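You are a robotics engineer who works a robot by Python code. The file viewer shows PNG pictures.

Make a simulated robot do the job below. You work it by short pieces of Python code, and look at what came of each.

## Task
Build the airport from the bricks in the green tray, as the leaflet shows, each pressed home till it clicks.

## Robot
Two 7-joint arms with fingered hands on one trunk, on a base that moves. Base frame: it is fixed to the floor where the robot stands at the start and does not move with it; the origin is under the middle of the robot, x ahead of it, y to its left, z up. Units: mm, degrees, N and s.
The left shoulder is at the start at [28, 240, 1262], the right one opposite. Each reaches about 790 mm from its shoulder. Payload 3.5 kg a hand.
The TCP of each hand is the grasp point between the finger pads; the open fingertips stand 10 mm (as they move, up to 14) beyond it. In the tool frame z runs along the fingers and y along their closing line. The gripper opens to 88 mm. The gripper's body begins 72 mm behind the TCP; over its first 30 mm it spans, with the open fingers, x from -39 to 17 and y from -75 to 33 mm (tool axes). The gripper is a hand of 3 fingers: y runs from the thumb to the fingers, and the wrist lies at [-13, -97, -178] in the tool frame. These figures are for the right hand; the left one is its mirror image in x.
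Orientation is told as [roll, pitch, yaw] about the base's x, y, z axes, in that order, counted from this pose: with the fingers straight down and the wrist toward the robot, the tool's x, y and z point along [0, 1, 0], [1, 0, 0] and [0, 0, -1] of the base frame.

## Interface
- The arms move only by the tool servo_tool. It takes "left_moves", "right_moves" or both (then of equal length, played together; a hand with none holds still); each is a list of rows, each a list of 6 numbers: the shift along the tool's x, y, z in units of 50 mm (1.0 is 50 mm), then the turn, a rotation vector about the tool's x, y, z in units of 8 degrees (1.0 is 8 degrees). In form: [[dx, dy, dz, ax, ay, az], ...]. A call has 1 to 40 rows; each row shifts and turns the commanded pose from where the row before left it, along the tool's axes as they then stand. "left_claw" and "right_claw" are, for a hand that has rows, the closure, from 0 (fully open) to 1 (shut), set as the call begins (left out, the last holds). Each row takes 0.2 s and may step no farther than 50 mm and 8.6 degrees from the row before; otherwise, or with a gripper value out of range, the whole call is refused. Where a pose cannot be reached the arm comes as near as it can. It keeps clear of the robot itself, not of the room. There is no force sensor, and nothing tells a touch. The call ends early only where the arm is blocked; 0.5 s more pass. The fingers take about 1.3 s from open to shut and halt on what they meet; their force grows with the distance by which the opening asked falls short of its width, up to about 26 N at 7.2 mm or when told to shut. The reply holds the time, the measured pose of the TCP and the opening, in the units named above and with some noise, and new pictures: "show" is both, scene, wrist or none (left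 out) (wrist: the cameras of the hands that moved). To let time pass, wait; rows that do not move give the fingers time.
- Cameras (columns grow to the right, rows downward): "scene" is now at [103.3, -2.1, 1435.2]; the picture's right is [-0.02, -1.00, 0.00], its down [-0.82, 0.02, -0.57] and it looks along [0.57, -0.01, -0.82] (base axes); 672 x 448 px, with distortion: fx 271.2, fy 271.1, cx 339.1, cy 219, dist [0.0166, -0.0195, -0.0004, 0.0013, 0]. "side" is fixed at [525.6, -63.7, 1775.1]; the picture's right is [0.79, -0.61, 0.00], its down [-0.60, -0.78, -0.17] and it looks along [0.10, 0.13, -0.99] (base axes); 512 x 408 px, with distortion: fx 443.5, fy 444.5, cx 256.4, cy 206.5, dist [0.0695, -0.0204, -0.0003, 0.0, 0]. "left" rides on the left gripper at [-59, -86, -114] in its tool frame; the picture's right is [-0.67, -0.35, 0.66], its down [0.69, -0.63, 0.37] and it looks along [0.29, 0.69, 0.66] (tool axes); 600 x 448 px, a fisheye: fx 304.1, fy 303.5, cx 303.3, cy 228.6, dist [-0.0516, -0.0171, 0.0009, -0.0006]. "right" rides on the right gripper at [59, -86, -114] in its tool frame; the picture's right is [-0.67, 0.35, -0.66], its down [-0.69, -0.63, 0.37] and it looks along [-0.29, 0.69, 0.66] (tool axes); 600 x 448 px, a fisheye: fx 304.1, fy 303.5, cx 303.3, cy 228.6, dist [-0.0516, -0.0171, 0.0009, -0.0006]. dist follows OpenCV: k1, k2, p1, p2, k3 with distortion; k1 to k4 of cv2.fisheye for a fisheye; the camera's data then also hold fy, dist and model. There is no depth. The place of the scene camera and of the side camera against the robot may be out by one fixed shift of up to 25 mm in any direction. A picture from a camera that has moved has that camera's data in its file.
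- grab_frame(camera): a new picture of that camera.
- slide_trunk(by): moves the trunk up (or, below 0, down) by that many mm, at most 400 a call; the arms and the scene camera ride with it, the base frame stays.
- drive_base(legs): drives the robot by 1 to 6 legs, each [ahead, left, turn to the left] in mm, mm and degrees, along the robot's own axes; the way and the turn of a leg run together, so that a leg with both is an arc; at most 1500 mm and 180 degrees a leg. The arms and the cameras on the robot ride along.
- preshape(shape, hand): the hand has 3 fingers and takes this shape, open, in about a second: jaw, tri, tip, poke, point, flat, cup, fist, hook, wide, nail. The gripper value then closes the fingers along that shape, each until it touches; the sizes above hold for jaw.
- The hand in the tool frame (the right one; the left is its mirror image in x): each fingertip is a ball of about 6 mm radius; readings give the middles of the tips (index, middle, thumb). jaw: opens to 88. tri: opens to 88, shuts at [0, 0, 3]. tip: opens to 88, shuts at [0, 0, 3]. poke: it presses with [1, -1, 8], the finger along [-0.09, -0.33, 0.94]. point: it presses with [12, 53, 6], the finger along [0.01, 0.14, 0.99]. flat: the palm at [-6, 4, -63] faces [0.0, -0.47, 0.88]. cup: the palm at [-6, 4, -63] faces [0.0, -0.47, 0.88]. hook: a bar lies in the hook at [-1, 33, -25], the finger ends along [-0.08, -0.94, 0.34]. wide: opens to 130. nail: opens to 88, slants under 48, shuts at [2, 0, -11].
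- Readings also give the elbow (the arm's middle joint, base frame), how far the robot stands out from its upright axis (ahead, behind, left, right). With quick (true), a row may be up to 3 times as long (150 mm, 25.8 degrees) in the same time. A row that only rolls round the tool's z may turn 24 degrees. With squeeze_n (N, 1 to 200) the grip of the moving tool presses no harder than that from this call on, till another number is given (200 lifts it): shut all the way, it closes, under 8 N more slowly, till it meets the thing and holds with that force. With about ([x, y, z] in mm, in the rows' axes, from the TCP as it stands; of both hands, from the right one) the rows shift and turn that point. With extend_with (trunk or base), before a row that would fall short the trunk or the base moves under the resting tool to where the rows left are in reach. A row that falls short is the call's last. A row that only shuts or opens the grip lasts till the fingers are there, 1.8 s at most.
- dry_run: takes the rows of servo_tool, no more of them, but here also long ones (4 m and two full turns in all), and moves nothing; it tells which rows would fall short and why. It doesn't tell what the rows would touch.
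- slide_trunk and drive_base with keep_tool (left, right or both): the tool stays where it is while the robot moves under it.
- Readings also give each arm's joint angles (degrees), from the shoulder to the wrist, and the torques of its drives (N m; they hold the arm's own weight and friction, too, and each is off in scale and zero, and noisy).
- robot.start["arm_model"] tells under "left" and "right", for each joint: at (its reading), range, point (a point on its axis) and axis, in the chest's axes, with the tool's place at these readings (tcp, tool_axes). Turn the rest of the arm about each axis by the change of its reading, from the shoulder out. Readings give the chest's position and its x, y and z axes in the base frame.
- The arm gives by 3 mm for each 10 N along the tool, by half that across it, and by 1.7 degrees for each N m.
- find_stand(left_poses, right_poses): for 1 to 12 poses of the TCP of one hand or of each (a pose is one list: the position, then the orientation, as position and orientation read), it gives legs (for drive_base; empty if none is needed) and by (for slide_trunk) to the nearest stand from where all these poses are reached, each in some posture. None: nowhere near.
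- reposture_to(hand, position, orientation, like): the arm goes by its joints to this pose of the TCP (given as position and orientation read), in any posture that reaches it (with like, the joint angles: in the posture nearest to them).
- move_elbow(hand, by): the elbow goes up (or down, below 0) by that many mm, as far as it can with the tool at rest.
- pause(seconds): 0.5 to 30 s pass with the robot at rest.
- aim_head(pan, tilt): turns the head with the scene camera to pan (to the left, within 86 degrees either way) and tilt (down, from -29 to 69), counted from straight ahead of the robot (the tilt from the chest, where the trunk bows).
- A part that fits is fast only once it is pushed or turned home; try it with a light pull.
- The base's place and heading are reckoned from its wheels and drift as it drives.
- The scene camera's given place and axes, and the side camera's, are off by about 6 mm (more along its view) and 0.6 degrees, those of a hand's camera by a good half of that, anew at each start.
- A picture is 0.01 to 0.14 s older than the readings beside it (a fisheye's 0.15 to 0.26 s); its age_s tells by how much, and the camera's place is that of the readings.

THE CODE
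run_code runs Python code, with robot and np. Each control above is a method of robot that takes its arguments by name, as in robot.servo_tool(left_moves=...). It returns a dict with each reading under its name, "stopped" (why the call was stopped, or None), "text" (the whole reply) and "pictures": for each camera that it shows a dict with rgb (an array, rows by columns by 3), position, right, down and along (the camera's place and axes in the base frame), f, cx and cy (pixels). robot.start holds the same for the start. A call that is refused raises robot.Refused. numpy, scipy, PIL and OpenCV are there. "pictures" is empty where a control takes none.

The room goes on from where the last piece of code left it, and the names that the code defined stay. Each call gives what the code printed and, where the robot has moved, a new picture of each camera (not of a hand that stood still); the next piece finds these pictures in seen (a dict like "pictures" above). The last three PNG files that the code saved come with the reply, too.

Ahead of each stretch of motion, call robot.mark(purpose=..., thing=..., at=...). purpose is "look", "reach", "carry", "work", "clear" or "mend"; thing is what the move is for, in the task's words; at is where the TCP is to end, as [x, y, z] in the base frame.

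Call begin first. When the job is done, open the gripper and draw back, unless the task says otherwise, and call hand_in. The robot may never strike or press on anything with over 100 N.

Request:
begin()

```text
The code runs in /workdir/runs/start0.
time_s: 0.0
left_position: [387.3, 236.9, 1041.0]
left_orientation: [0.0, 0.1, 0.0]
left_width: 87.8
left_shape: jaw
left_fingertips: [[-5.4, 48.5, 2.8], [8.9, 49.2, 3.5], [0.5, -50.0, 1.4]]
left_joint angles: [19.6, -7.3, 11.9, 138.1, 61.5, -156.5, 56.1]
left_joint torques: [7.53, -0.01, -0.84, 4.52, 0.01, 0.37, -0.01]
left_elbow: [135.9, 200.8, 981.3]
right_position: [429.7, -186.3, 1027.3]
right_orientation: [0.0, 0.0, 0.0]
right_width: 87.6
right_shape: jaw
right_fingertips: [[5.6, 48.9, 1.8], [-8.7, 49.9, 3.7], [0.2, -49.4, 1.1]]
right_joint angles: [22.5, 11.7, -8.2, 128.2, 60.5, -141.1, 74.0]
right_joint torques: [8.38, 0.66, -0.64, 3.62, 0.05, -0.02, -0.05]
right_elbow: [160.3, -288.4, 990.2]
trunk travel left (down, up): [-336.0, 118.0]
robot x, y, heading: [-2.3, 0.9, 0.1]
stands out: [493.0, 230.0, 307.0, 346.0]
chest position: [-16.2, 0.9, 1261.9]
chest axes: [[0.9992, 0.0, -0.0403], [0.0, 1.0, 0.0001], [0.0403, -0.0001, 0.9992]]
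head pan, tilt: [-1.2, 53.2]
at 0 s; pictures: scene, right, left, side
```

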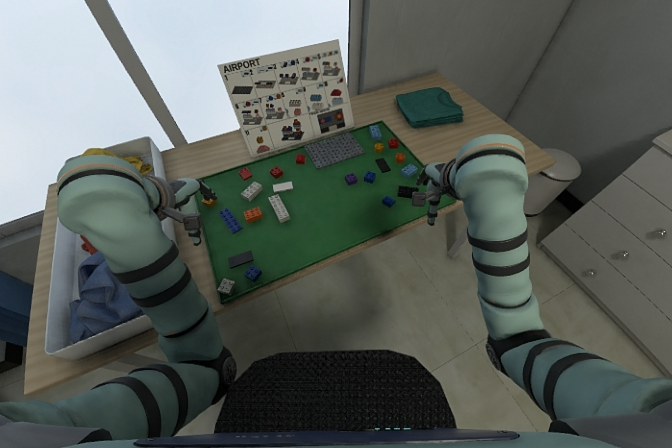

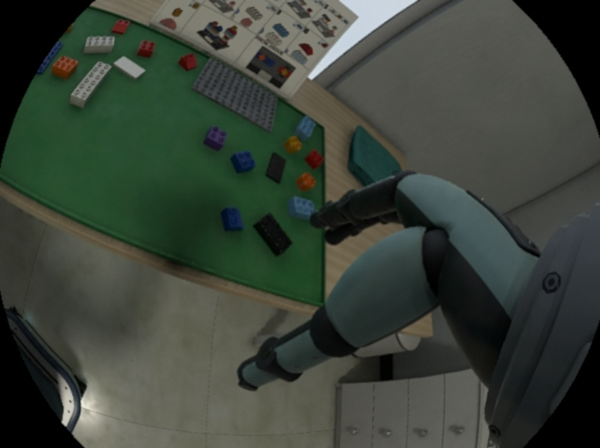

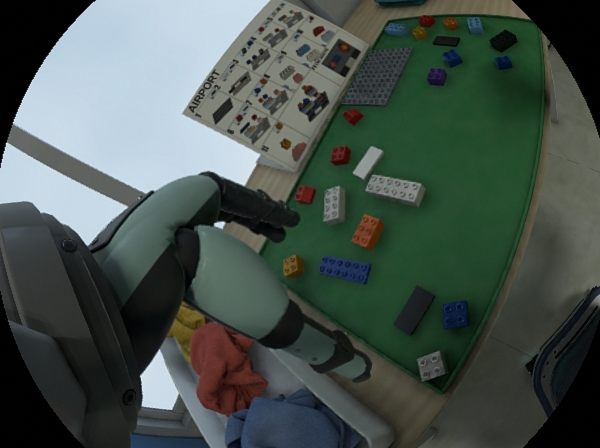

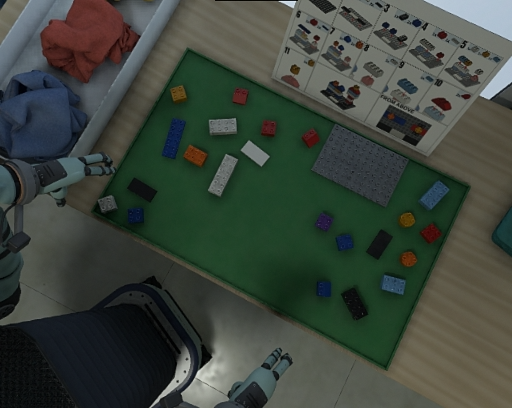

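```python
import numpy as np, cv2, json
from PIL import Image
print(robot.start.keys())
P=robot.start['pictures']
for k,v in P.items():
    print(k,{a:(b if a!='rgb' else b.shape) for a,b in v.items()})
def save(img,name,box=None,s=3):
    if box is not None:
        img=img[box[1]:box[3],box[0]:box[2]]
    im=cv2.resize(img,None,fx=s,fy=s,interpolation=cv2.INTER_CUBIC)
    Image.fromarray(im).save(name)
save(P['scene']['rgb'],'a.png',(205,30,375,170),7)
save(P['side']['rgb'],'b.png',(265,0,512,170),5)
save(P['left']['rgb'],'c.png',(170,0,390,180),6)
print(robot.start['arm_model'])
```

```text
dict_keys(['stopped', 'text', 'time_s', 'left_position', 'left_orientation', 'left_width', 'left_shape', 'left_fingertips', 'left_joint angles', 'left_joint torques', 'left_elbow', 'right_position', 'right_orientation', 'right_width', 'right_shape', 'right_fingertips', 'right_joint angles', 'right_joint torques', 'right_elbow', 'trunk travel left (down, up)', 'robot x, y, heading', 'stands out', 'chest position', 'chest axes', 'head pan, tilt', 'pictures', 'arm_model'])
scene {'position': array([ 103.3,   -2.1, 1435.2]), 'right': array([-2.090e-02, -9.998e-01,  7.000e-04]), 'down': array([-0.8237,  0.0168, -0.5668]), 'along': array([ 0.5666, -0.0125, -0.8239]), 'f': 271.2, 'cx': 339.1, 'cy': 219.0, 'fy': 271.1, 'dist': array([ 0.0166, -0.0195, -0.0004,  0.0013,  0.    ]), 'model': 'radial', 'age_s': 0.051, 'rgb': (448, 672, 3)}
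right {'position': array([ 344.1, -125. , 1141.9]), 'right': array([ 0.3491, -0.6696,  0.6556]), 'down': array([-0.631 , -0.6852, -0.3639]), 'along': array([ 0.6928, -0.2866, -0.6617]), 'f': 304.1, 'cx': 303.3, 'cy': 228.6, 'fy': 303.5, 'dist': array([-0.0516, -0.0171,  0.0009, -0.0006]), 'model': 'fisheye', 'age_s': 0.162, 'rgb': (448, 600, 3)}
left {'position': array([ 304.1,  179.7, 1154.3]), 'right': array([-0.3513, -0.6694, -0.6546]), 'down': array([-0.6308,  0.6859, -0.3628]), 'along': array([ 0.6919,  0.2855, -0.6632]), 'f': 304.1, 'cx': 303.3, 'cy': 228.6, 'fy': 303.5, 'dist': array([-0.0516, -0.0171,  0.0009, -0.0006]), 'model': 'fisheye', 'age_s': 0.258, 'rgb': (448, 600, 3)}
side {'position': array([ 525.6,  -63.7, 1775.1]), 'right': array([ 0.792 , -0.6105,  0.    ]), 'down': array([-0.602 , -0.781 , -0.1661]), 'along': array([ 0.1014,  0.1316, -0.9861]), 'f': 443.5, 'cx': 256.4, 'cy': 206.5, 'fy': 444.5, 'dist': array([ 0.0695, -0.0204, -0.0003,  0.    ,  0.    ]), 'model': 'radial', 'age_s': 0.101, 'rgb': (408, 512, 3)}
{'left': {'at': [19.59, -7.28, 11.93, 138.13, 61.5, -156.53, 56.08], 'range': [[-66.0, 170.0], [-23.0, 147.0], [-147.0, 147.0], [2.0, 144.0], [-164.0, 164.0], [-164.0, 164.0], [-172.0, 172.0]], 'point': [[37.9, 173.2, 1.1], [44.6, 240.2, 2.2], [72.3, 227.4, -82.8], [164.4, 200.4, -272.7], [227.8, 216.2, -202.5], [306.7, 250.7, -28.2], [341.5, 250.7, -70.8]], 'axis': [[0.0005, -0.9554, -0.2954], [0.9416, -0.0991, 0.3219], [-0.3067, 0.1425, 0.9411], [0.0586, -0.984, 0.1681], [-0.4056, -0.1773, -0.8967], [-0.8728, -0.4834, -0.0674], [-0.6329, 0.0, 0.7743]], 'slides': [False, False, False, False, False, False, False], 'tcp': [410.5, 238.0, -202.1], 'tool_axes': [[-0.0002, 1.0, -0.0001], [0.9992, 0.0002, 0.0394], [0.0394, -0.0001, -0.9992]]}, 'right':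 {'at': [22.49, 11.69, -8.24, 128.19, 60.55, -141.13, 73.97], 'range': [[-66.0, 170.0], [-23.0, 147.0], [-147.0, 147.0], [2.0, 144.0], [-164.0, 164.0], [-164.0, 164.0], [-172.0, 172.0]], 'point': [[37.9, -172.8, 1.2], [45.5, -239.8, 2.6], [80.1, -256.1, -79.2], [186.9, -286.8, -260.7], [255.5, -258.1, -200.1], [348.4, -198.0, -40.3], [383.2, -198.0, -82.8]], 'axis': [[-0.0005, -0.9553, 0.2956], [-0.9233, -0.1131, -0.3669], [0.3823, -0.1804, -0.9063], [0.1682, -0.9508, 0.2602], [0.4778, 0.3095, 0.8221], [0.9607, -0.2395, 0.1402], [0.6334, -0.0005, -0.7738]], 'slides': [False, False, False, False, False, False, False], 'tcp': [452.3, -185.4, -214.1], 'tool_axes': [[0.0005, 1.0, -0.0002], [0.9992, -0.0005, 0.0401], [0.0401, -0.0002, -0.9992]]}}
at 0 s; pictures: a.png, b.png, c.png
```

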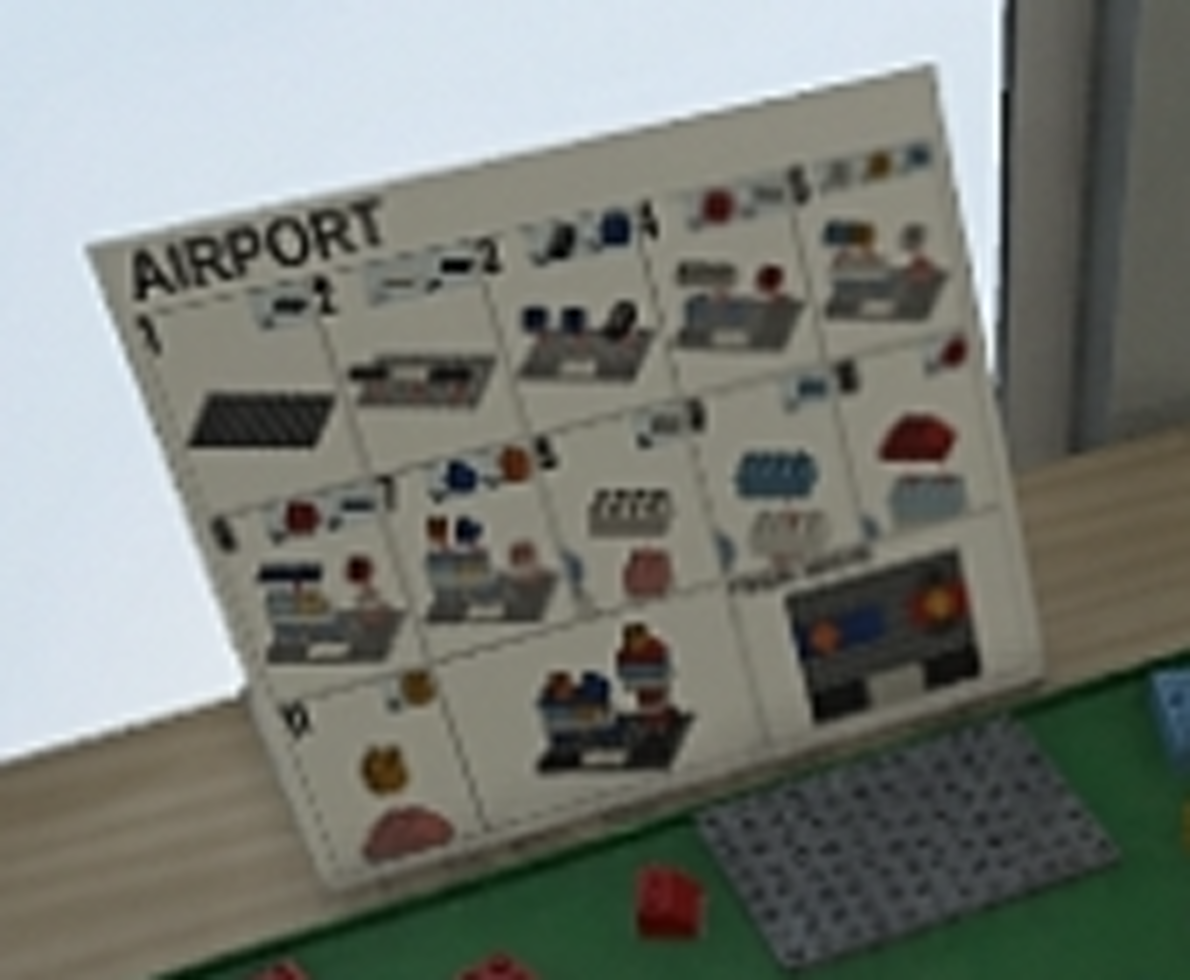

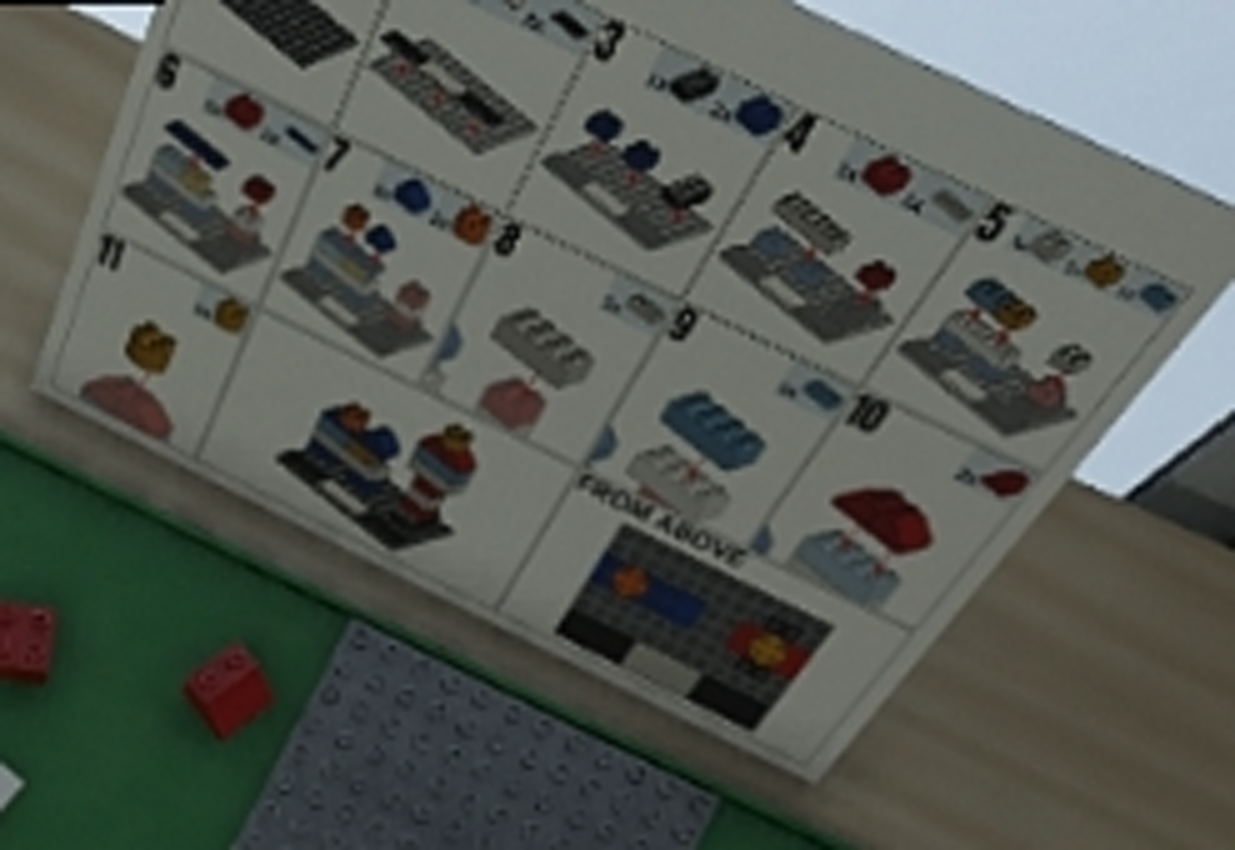

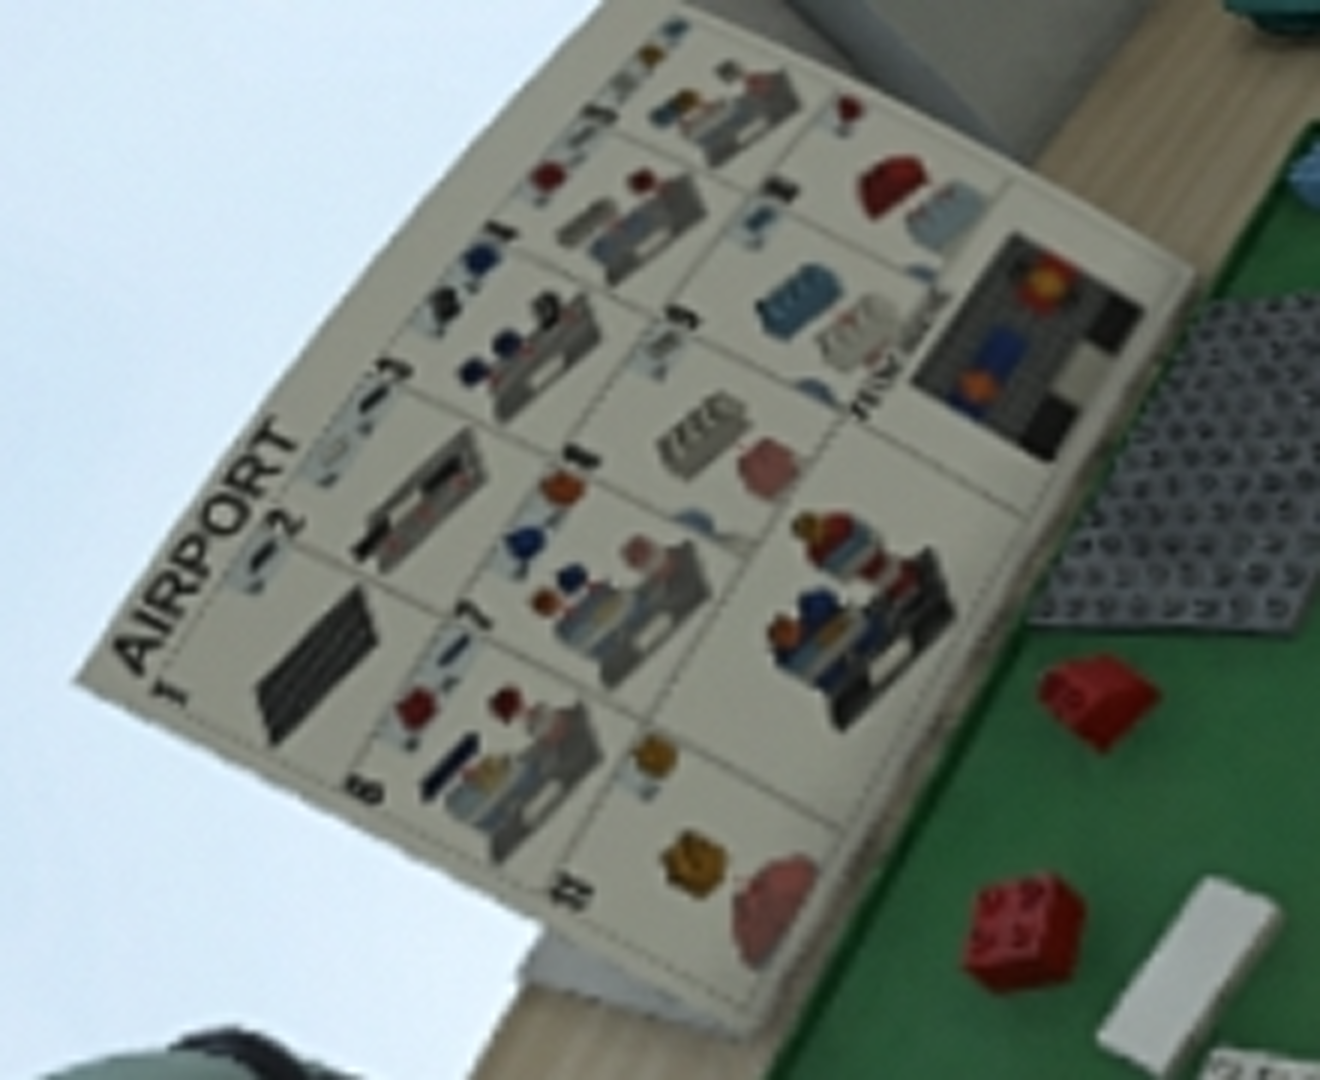

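```python
import time
from scipy.spatial.transform import Rotation as Rot
from scipy.optimize import least_squares
def camR(c):
    R=np.array([c['right'],c['down'],c['along']],float)
    U,_,Vt=np.linalg.svd(R); return U@Vt
def proj(c,X):
    X=np.atleast_2d(np.array(X,float))
    p=(X-c['position'])@camR(c).T
    d=c['dist']
    if c['model']=='fisheye':
        r=np.hypot(p[:,0],p[:,1]); th=np.arctan2(r,p[:,2])
        td=th*(1+d[0]*th**2+d[1]*th**4+d[2]*th**6+d[3]*th**8)
        s=td/np.maximum(r,1e-9); x=p[:,0]*s; y=p[:,1]*s
    else:
        a=p[:,0]/p[:,2]; b=p[:,1]/p[:,2]; r2=a*a+b*b
        k=1+d[0]*r2+d[1]*r2**2+d[4]*r2**3
        x=a*k+2*d[2]*a*b+d[3]*(r2+2*a*a); y=b*k+d[2]*(r2+2*b*b)+2*d[3]*a*b
    return np.c_[c['f']*x+c['cx'],c['fy']*y+c['cy']]
def ray(c,uv):
    uv=np.atleast_2d(np.array(uv,float)); d=c['dist']
    x=(uv[:,0]-c['cx'])/c['f']; y=(uv[:,1]-c['cy'])/c['fy']
    if c['model']=='fisheye':
        td=np.hypot(x,y); th=td.copy()
        for i in range(20):
            th=th-(th*(1+d[0]*th**2+d[1]*th**4+d[2]*th**6+d[3]*th**8)-td)/(1+3*d[0]*th**2+5*d[1]*th**4+7*d[2]*th**6+9*d[3]*th**8)
        s=np.sin(th)/np.maximum(td,1e-9); v=np.c_[x*s,y*s,np.cos(th)]
    else:
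        a,b=x.copy(),y.copy()
        for i in range(30):
            r2=a*a+b*b;k=1+d[0]*r2+d[1]*r2**2+d[4]*r2**3
            a,b=(x-2*d[2]*a*b-d[3]*(r2+2*a*a))/k,(y-d[2]*(r2+2*b*b)-2*d[3]*a*b)/k
        v=np.c_[a,b,np.ones_like(a)]; v/=np.linalg.norm(v,axis=1)[:,None]
    return v@camR(c)
def onz(c,uv,z):
    v=ray(c,uv); t=(z-c['position'][2])/v[:,2]
    return c['position']+v*t[:,None]
def tri(obs):
    A=np.zeros((3,3));b=np.zeros(3)
    for c,uv in obs:
        v=ray(c,uv)[0]; M=np.eye(3)-np.outer(v,v); A+=M;b+=M@c['position']
    X=np.linalg.solve(A,b)
    return X,[np.round(proj(c,X)[0]-uv,1) for c,uv in obs]
r=robot.grab_frame(camera='side'); print(r.keys()); print(r['text'])
def avg(cam,n=8):
    cs=[robot.grab_frame(camera=cam)['pictures'][cam] for i in range(n)]
    c=dict(cs[-1]); c['rgb']=np.mean([k['rgb'].astype(np.float32) for k in cs],0)
    for key in ['position','right','down','along']: c[key]=np.mean([k[key] for k in cs],0)
    return c
def save(img,name,box=None,s=3,g=1.0):
    if box is not None:
        img=img[box[1]:box[3],box[0]:box[2]]
    img=np.array(img,np.float32)
    im=cv2.resize(img,None,fx=s,fy=s,interpolation=cv2.INTER_CUBIC)
    im=255*(np.clip(im,0,255)/255)**g
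    Image.fromarray(np.clip(im,0,255).astype(np.uint8)).save(name)
S0={k:avg(k,6) for k in ['side','scene','left','right']}
save(S0['side']['rgb'],'a.png',(80,30,480,380),3.5,0.7)
save(S0['scene']['rgb'],'b.png',(180,100,460,320),5,0.7)
save(S0['left']['rgb'],'c.png',(260,0,560,410),3,0.7)
```

```text
dict_keys(['stopped', 'text', 'taken', 'pictures'])
taken
at 0 s; pictures: a.png, b.png, c.png
```

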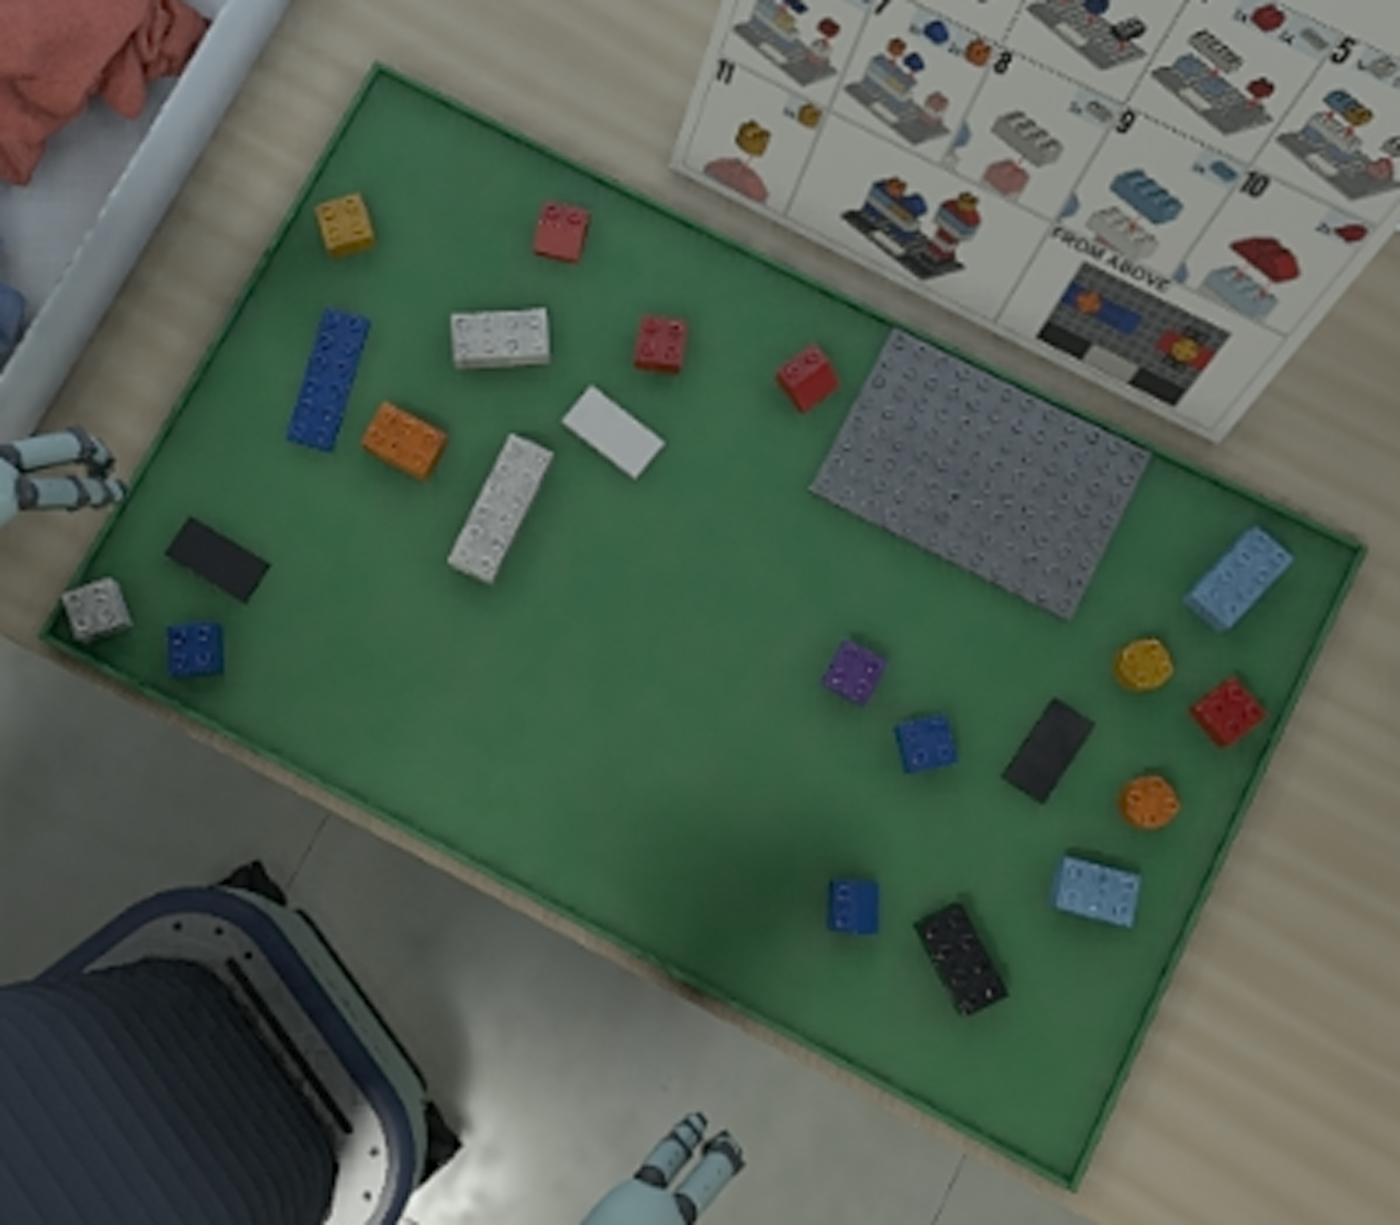

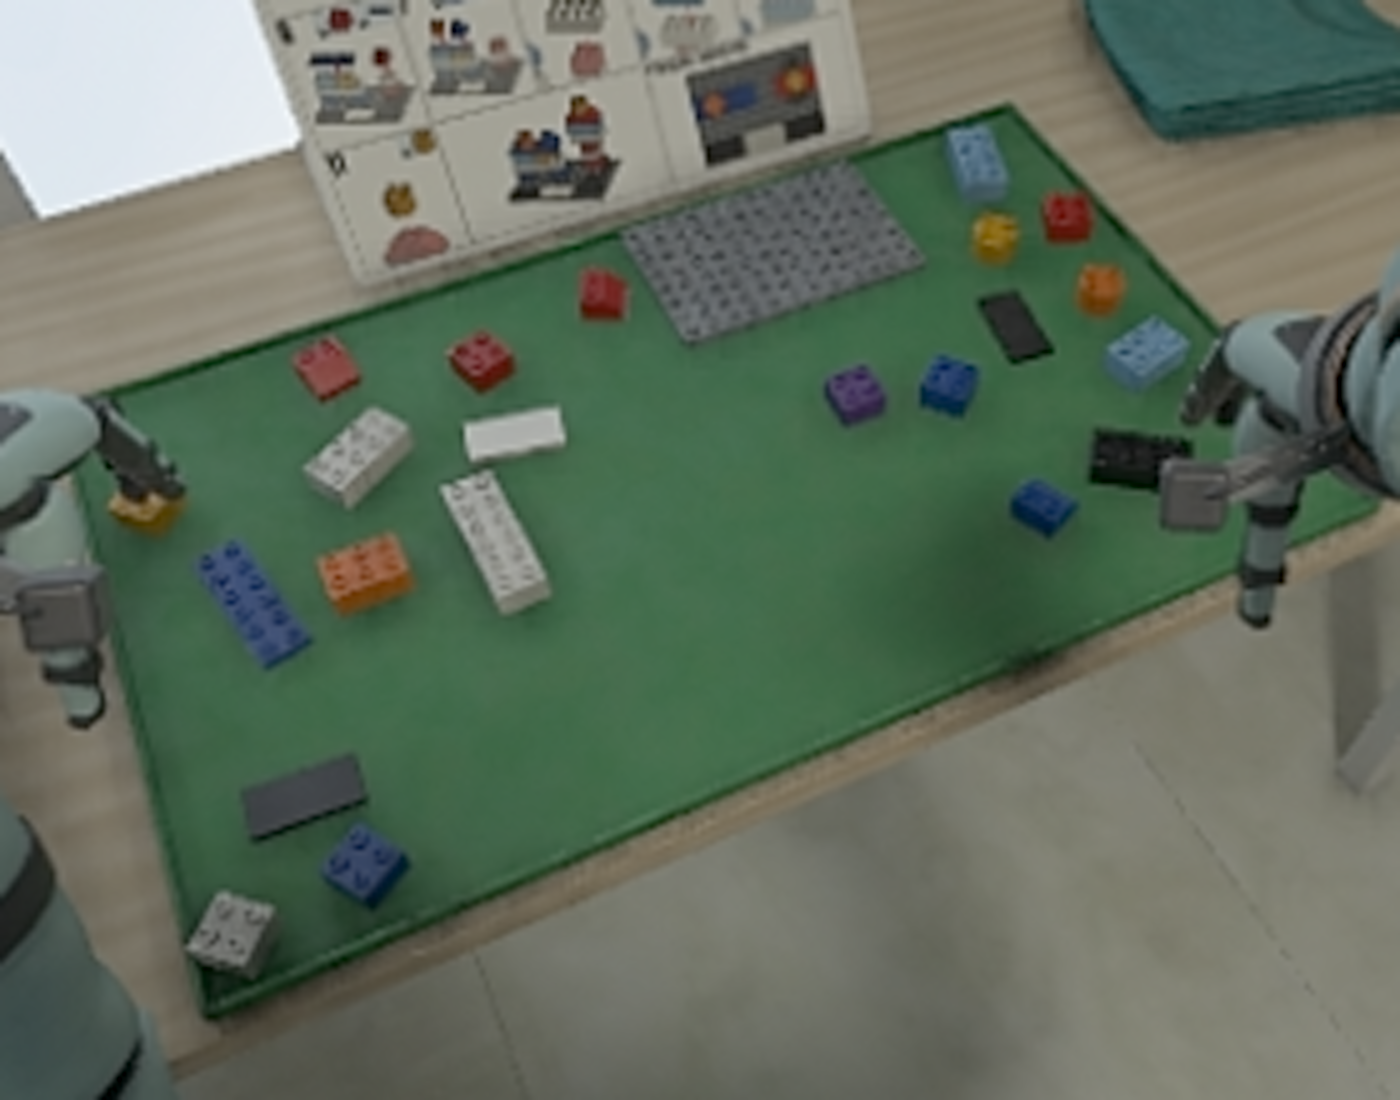

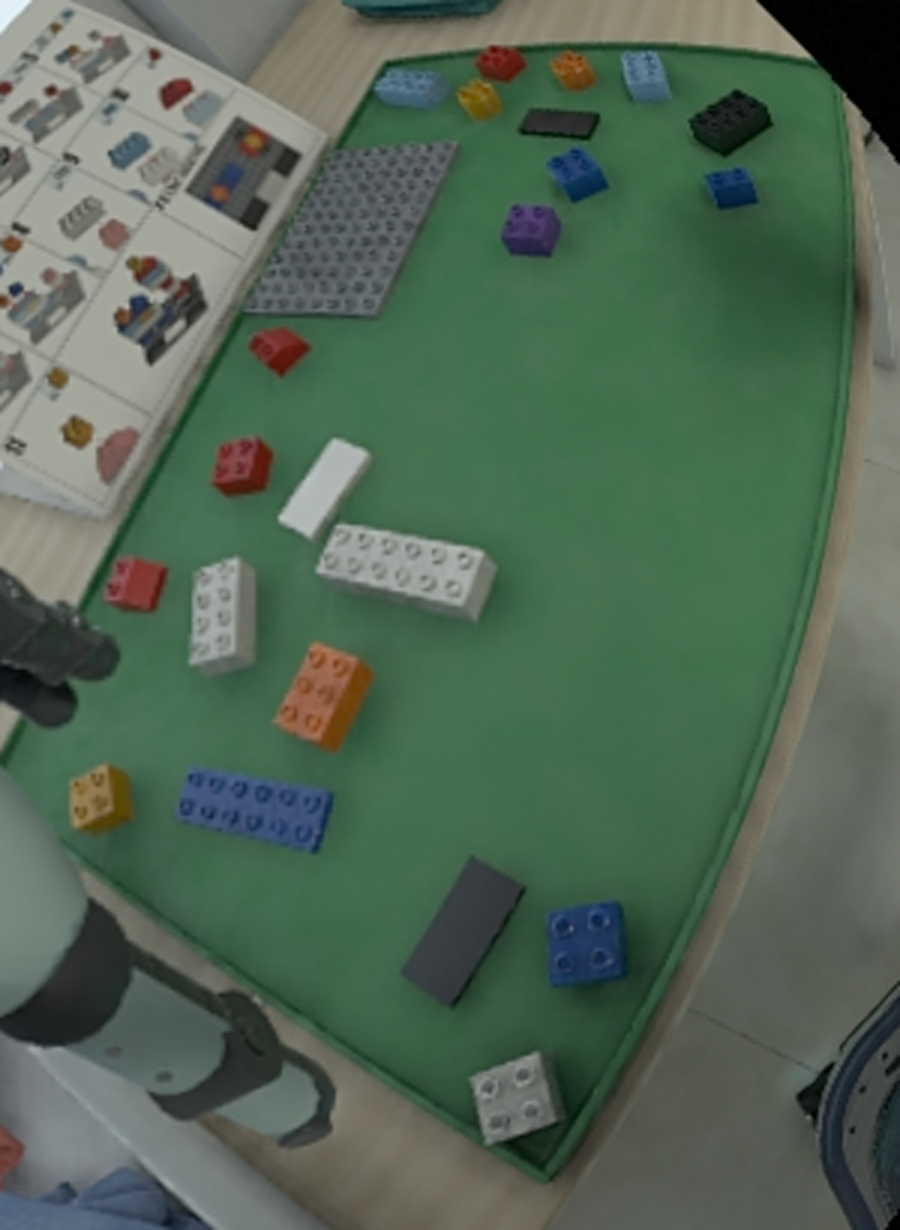

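```python
def U(p,o,s): return np.array([o[0]+(p[0]+.5)/s-.5,o[1]+(p[1]+.5)/s-.5])
sd=lambda *p:(S0['side'],U(p,(80,30),3.5))
sc=lambda *p:(S0['scene'],U(p,(180,100),5))
lf=lambda *p:(S0['left'],U(p,(260,0),3))
np.set_printoptions(precision=1,suppress=True,linewidth=160)
pts={'plBL':[sd(893,328),sc(620,233),lf(243,313)],'plBR':[sd(1151,455),sc(852,160),lf(333,148)],'plFR':[sd(1071,618),sc(926,264),lf(459,142)],'plFL':[sd(810,489),sc(692,345),lf(380,317)],
'trBR':[sd(1366,547),sc(1010,103),lf(385,62)],'trFL':[sd(42,637),sc(207,1018),lf(548,1182)],
'lfL':[sd(671,170),sc(358,284),lf(108,518)],'lfR':[sd(1217,441),sc(872,135),lf(328,135)],
'blk':[sd(217,559),sc(305,795),lf(463,931)],'wt':[sd(613,431),sc(514,431),lf(323,487)],'blk2':[sd(1048,750),sc(1015,325),lf(560,122)]}
for k,v in pts.items():
    print(k,*tri(v)); print('    side+scene',tri(v[:2])[0],'side+left',tri([v[0],v[2]])[0],'scene+left',tri(v[1:])[0])
save(S0['right']['rgb'],'a.png',(0,0,380,300),3.5,0.7)
```

```text
plBL [893.9 112.2 772.2] [array([-0.1,  1.2]), array([-0.4, -2. ]), array([1.4, 1.8])]
    side+scene [901.6 115.  756.8] side+left [893.2 112.3 779.2] scene+left [871.1 111.  787.9]
plBR [968.4 -60.5 778.6] [array([-0.4,  1.7]), array([-0.4, -2.5]), array([1.6, 2. ])]
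    side+scene [980.3 -60.5 758.4] side+left [967.3 -59.  787.1] scene+left [946.  -57.2 791.9]
plFR [ 859.1 -111.8  770.6] [array([-0.7,  1.9]), array([ 0.3, -2.2]), array([0.5, 2.3])]
    side+scene [ 869.4 -111.7  751.1] side+left [ 859.1 -111.3  777.7] scene+left [ 837.3 -106.2  785.8]
plFL [781.7  58.  766.7] [array([0.4, 2. ]), array([-0.6, -1.5]), array([0.4, 1.9])]
    side+scene [786.7  60.3 755. ] side+left [781.1  59.1 772.8] scene+left [771.3  56.7 774.6]
trBR [1038.  -190.7  774.6] [array([-0.7,  1.5]), array([ 0.1, -1.9]), array([0.7, 1.6])]
    side+scene [1050.4 -192.5  757.1] side+left [1037.1 -189.7  781.1] scene+left [1015.1 -184.1  787.1]
trFL [321.4 293.9 751.4] [array([0.6, 0.8]), array([-1.5,  0.4]), array([ 0.3, -1.2])]
    side+scene [322.  293.1 752. ] side+left [320.5 296.8 747.7] scene+left [321.2 292.6 751.9]
lfL [847.8 296.2 765.6] [array([-0.2,  0.5]), array([-0.1, -1.5]), array([1.1, 1.4])]
    side+scene [852.6 300.2 754.5] side+left [847.3 294.9 770.9] scene+left [815.1 286.2 791.1]
lfR [1012.7  -79.7  767.9] [array([-0.6,  1.9]), array([-0.1, -2.5]), array([1.1, 2.1])]
    side+scene [1027.   -79.5  746.1] side+left [1011.6  -78.7  776.3] scene+left [983.4 -74.6 784.8]
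blk [443.9 264.4 758.4] [array([1. , 0.7]), array([-1. , -0.6]), array([0.8, 1. ])]
    side+scene [443.3 265.  756.3] side+left [443.5 263.8 765.9] scene+left [453.3 269.5 736.8]
wt [703.  171.7 768.8] [array([0.2, 1. ]), array([-0.4, -1.5]), array([1.1, 1.8])]
    side+scene [705.7 174.2 758.9] side+left [702.6 171.6 774.7] scene+left [693.6 169.5 777.7]
blk2 [ 791.8 -168.1  771.6] [array([-0.5,  1.8]), array([ 0.2, -1.7]), array([0. , 1.8])]
    side+scene [ 799.1 -168.7  756.8] side+left [ 792.1 -167.5  776.9] scene+left [ 777.6 -163.4  782.3]
at 0 s; pictures: a.png
```

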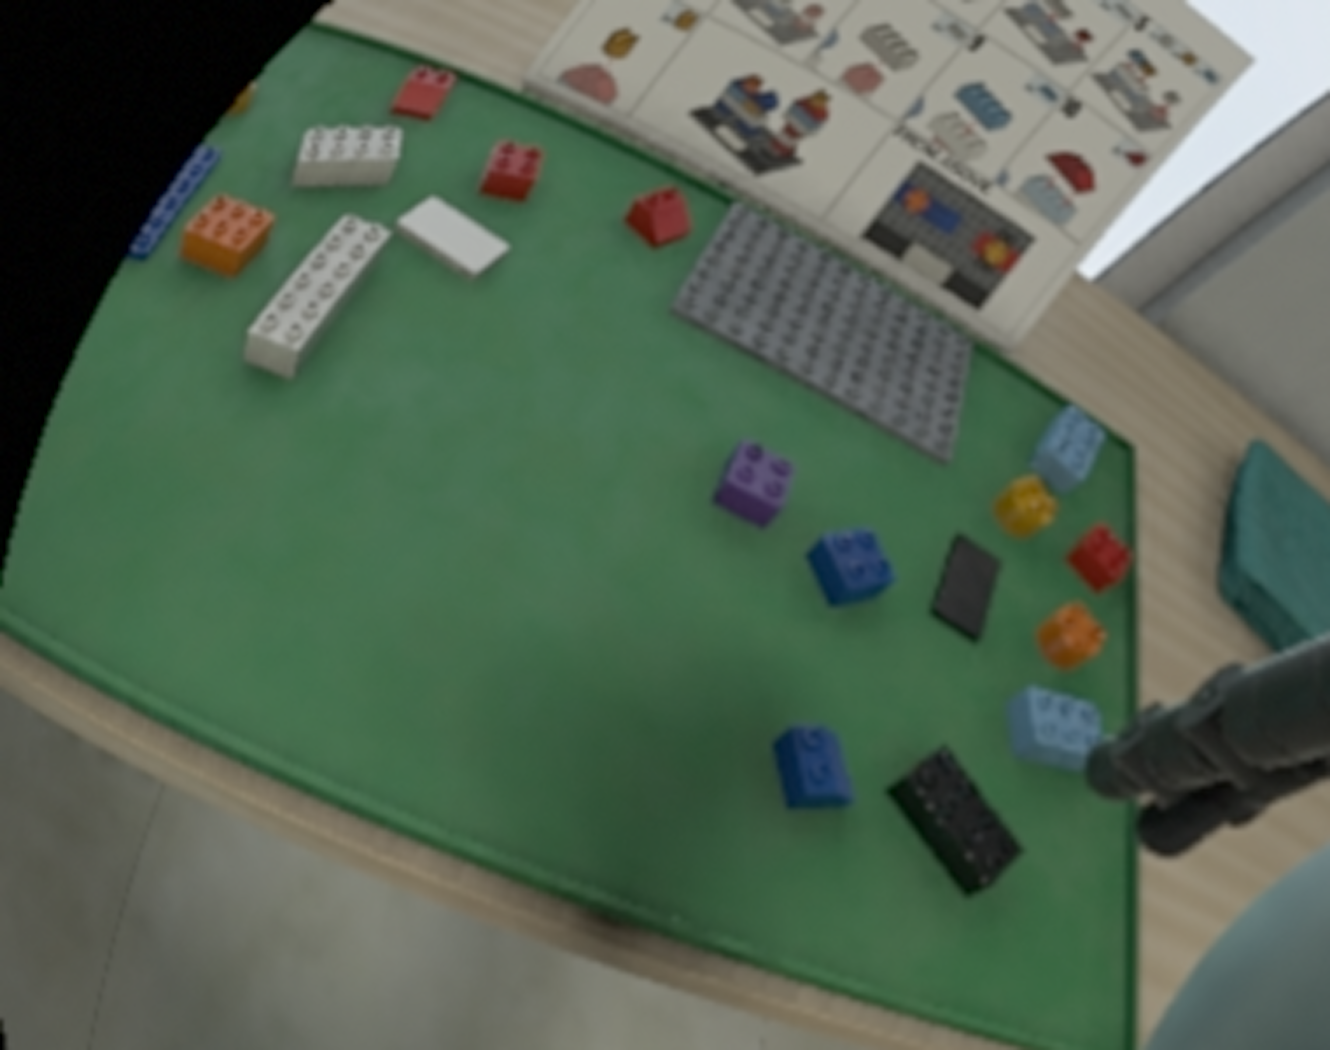

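```python
rt=lambda *p:(S0['right'],U(p,(0,0),3.5))
pts['plBL'].append(rt(735,203));pts['plBR'].append(rt(973,343));pts['plFR'].append(rt(949,463));pts['plFL'].append(rt(672,311))
pts['trBR'].append(rt(1134,445));pts['lfL'].append(rt(525,88));pts['lfR'].append(rt(1010,348));pts['wt'].append(rt(454,235));pts['blk2'].append(rt(966,586))
pts['trBL']=[sd(378,63),rt(313,24)]
pts['trFR']=[sd(1075,1190),lf(830,64),sc(1385,505)]
pts['purple']=[sd(855,671),sc(855,384),lf(531,218),rt(760,472)]
pts['w26']=[sd(501,505),sc(495,530),lf(406,561),rt(320,281)]
pts['or23']=[sd(404,438),sc(365,563),lf(315,692),rt(228,222)]
pts['w22']=[sd(94,608),sc(230,927),lf(512,1098)]
names=list(pts); cams=['side','scene','left','right']
def pert(c,p):
    c=dict(c); R=camR(c)@Rot.from_rotvec(np.radians(p[3:6])).as_matrix().T
    c['right'],c['down'],c['along']=R; c['position']=c['position']+p[:3]; return c
def camname(c): return [k for k in cams if S0[k] is c][0]
X0=np.array([tri(pts[n])[0] for n in names])
def getc(p):
    sh=p[24:27]
    return {k:pert(S0[k],p[6*i:6*i+6]+(np.r_[sh,0,0,0] if i<2 else 0)) for i,k in enumerate(cams)}
def res(p):
    C=getc(p); X=p[27:].reshape(-1,3); r=[]
    for n,x in zip(names,X):
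        for c,uv in pts[n]: r+=list((proj(C[camname(c)],x)[0]-uv)/0.5)
    r+=list(p[:24]/np.array([4,4,6,.4,.4,.4]*2+[2,2,2,.25,.25,.25]*2)); r+=list(p[24:27]/12)
    z=X[:4,2]; r+=list((z-z.mean())/0.3)
    r+=[(X[names.index('blk'),2]-X[names.index('blk2'),2])/.5,(X[names.index('blk'),2]-X[names.index('wt'),2])/.5]
    return np.array(r)
s=least_squares(res,np.r_[np.zeros(27),X0.ravel()],loss='soft_l1')
print(s.x[:24].reshape(4,6),s.x[24:27],s.cost)
XX=dict(zip(names,s.x[27:].reshape(-1,3)))
for n in names: print(n,XX[n])
C0=getc(s.x)
print(np.linalg.norm(XX['plBL']-XX['plBR']),np.linalg.norm(XX['plFL']-XX['plFR']),np.linalg.norm(XX['plBL']-XX['plFL']),np.linalg.norm(XX['plBR']-XX['plFR']))
d=XX['plFL']-XX['plFR']+XX['plBL']-XX['plBR']; print(np.degrees(np.arctan2(-d[0],d[1])))
# leaflet top corners
TL=tri([(C0['scene'],U((86,245),(205,30),7)),(C0['left'],U((75,683),(170,0),6))]);print(TL)
TR=tri([(C0['scene'],U((934,63),(205,30),7)),(C0['right'],U((1253,60),(0,0),3.5))]);print(TR)
def rect(c,O,ex,ey,w,h,s):
    gx,gy=np.meshgrid((np.arange(int(w*s))+.5)/s,(np.arange(int(h*s))+.5)/s)
    X=O+gx.reshape(-1,1)*ex+gy.reshape(-1,1)*ey
    uv=proj(c,X).astype(np.float32)
    return cv2.remap(np.array(c['rgb'],np.float32),uv[:,0].reshape(gx.shape),uv[:,1].reshape(gx.shape),cv2.INTER_CUBIC)
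ex=XX['lfR']-XX['lfL'];w=np.linalg.norm(ex);ex/=w; ey=XX['lfL']-TL[0];ey-=ex*(ey@ex);h=np.linalg.norm(ey);ey/=h
print(w,h,ex*100,ey*100)
LF=(XX['lfL']-ey*h,ex,ey,w,h)
save(rect(C0['side'],*LF,3.4),'a.png',None,1,0.7)
save(rect(C0['left'],*LF,3.4),'b.png',None,1,0.7)
save(S0['scene']['rgb'],'c.png',None,2,0.6)
```

```text
[[-1.5 -1.3 -0.7 -0.2 -0.  -0.1]
 [ 0.8  1.5  2.9 -0.2 -0.1 -0.1]
 [-0.9  0.   0.  -0.1  0.2  0.1]
 [ 1.2 -0.1 -0.2  0.2  0.2 -0. ]] [-6.2  1.9  9.4] 41.07681117365254
plBL [891.2 111.4 776.5]
plBR [971.1 -62.3 776.6]
plFR [ 856.1 -113.6  776.4]
plFL [774.8  56.5 776.4]
trBR [1037.7 -193.2  778. ]
trFL [317.1 289.1 769.2]
lfL [844.4 294.6 769. ]
lfR [1011.3  -80.8  772.6]
blk [437.2 260.3 775.3]
wt [697.9 170.6 775.4]
blk2 [ 789.5 -170.4  775.3]
trBL [730.5 478.5 770.8]
trFR [ 627.5 -384.3  775.3]
purple [719.6 -55.1 791.4]
w26 [603.9 170.6 789.2]
or23 [582.1 248.3 789.4]
w22 [357.6 278.8 787.5]
191.2345236321171 188.51282624508084 128.6872932766662 125.87015143032156
25.117959341119256
(array([ 972.4,  355.5, 1027.8]), [array([0.3, 0.1]), array([-0.3,  0.2])])
(array([1150. ,  -20.5, 1026.7]), [array([ 0.1, -0.1]), array([-0.2, -0.1])])
410.8666393205006 295.10009717423105 [ 40.6 -91.4   0.9] [-43.6 -20.2 -87.7]
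at 0 s; pictures: a.png, b.png, c.png
```

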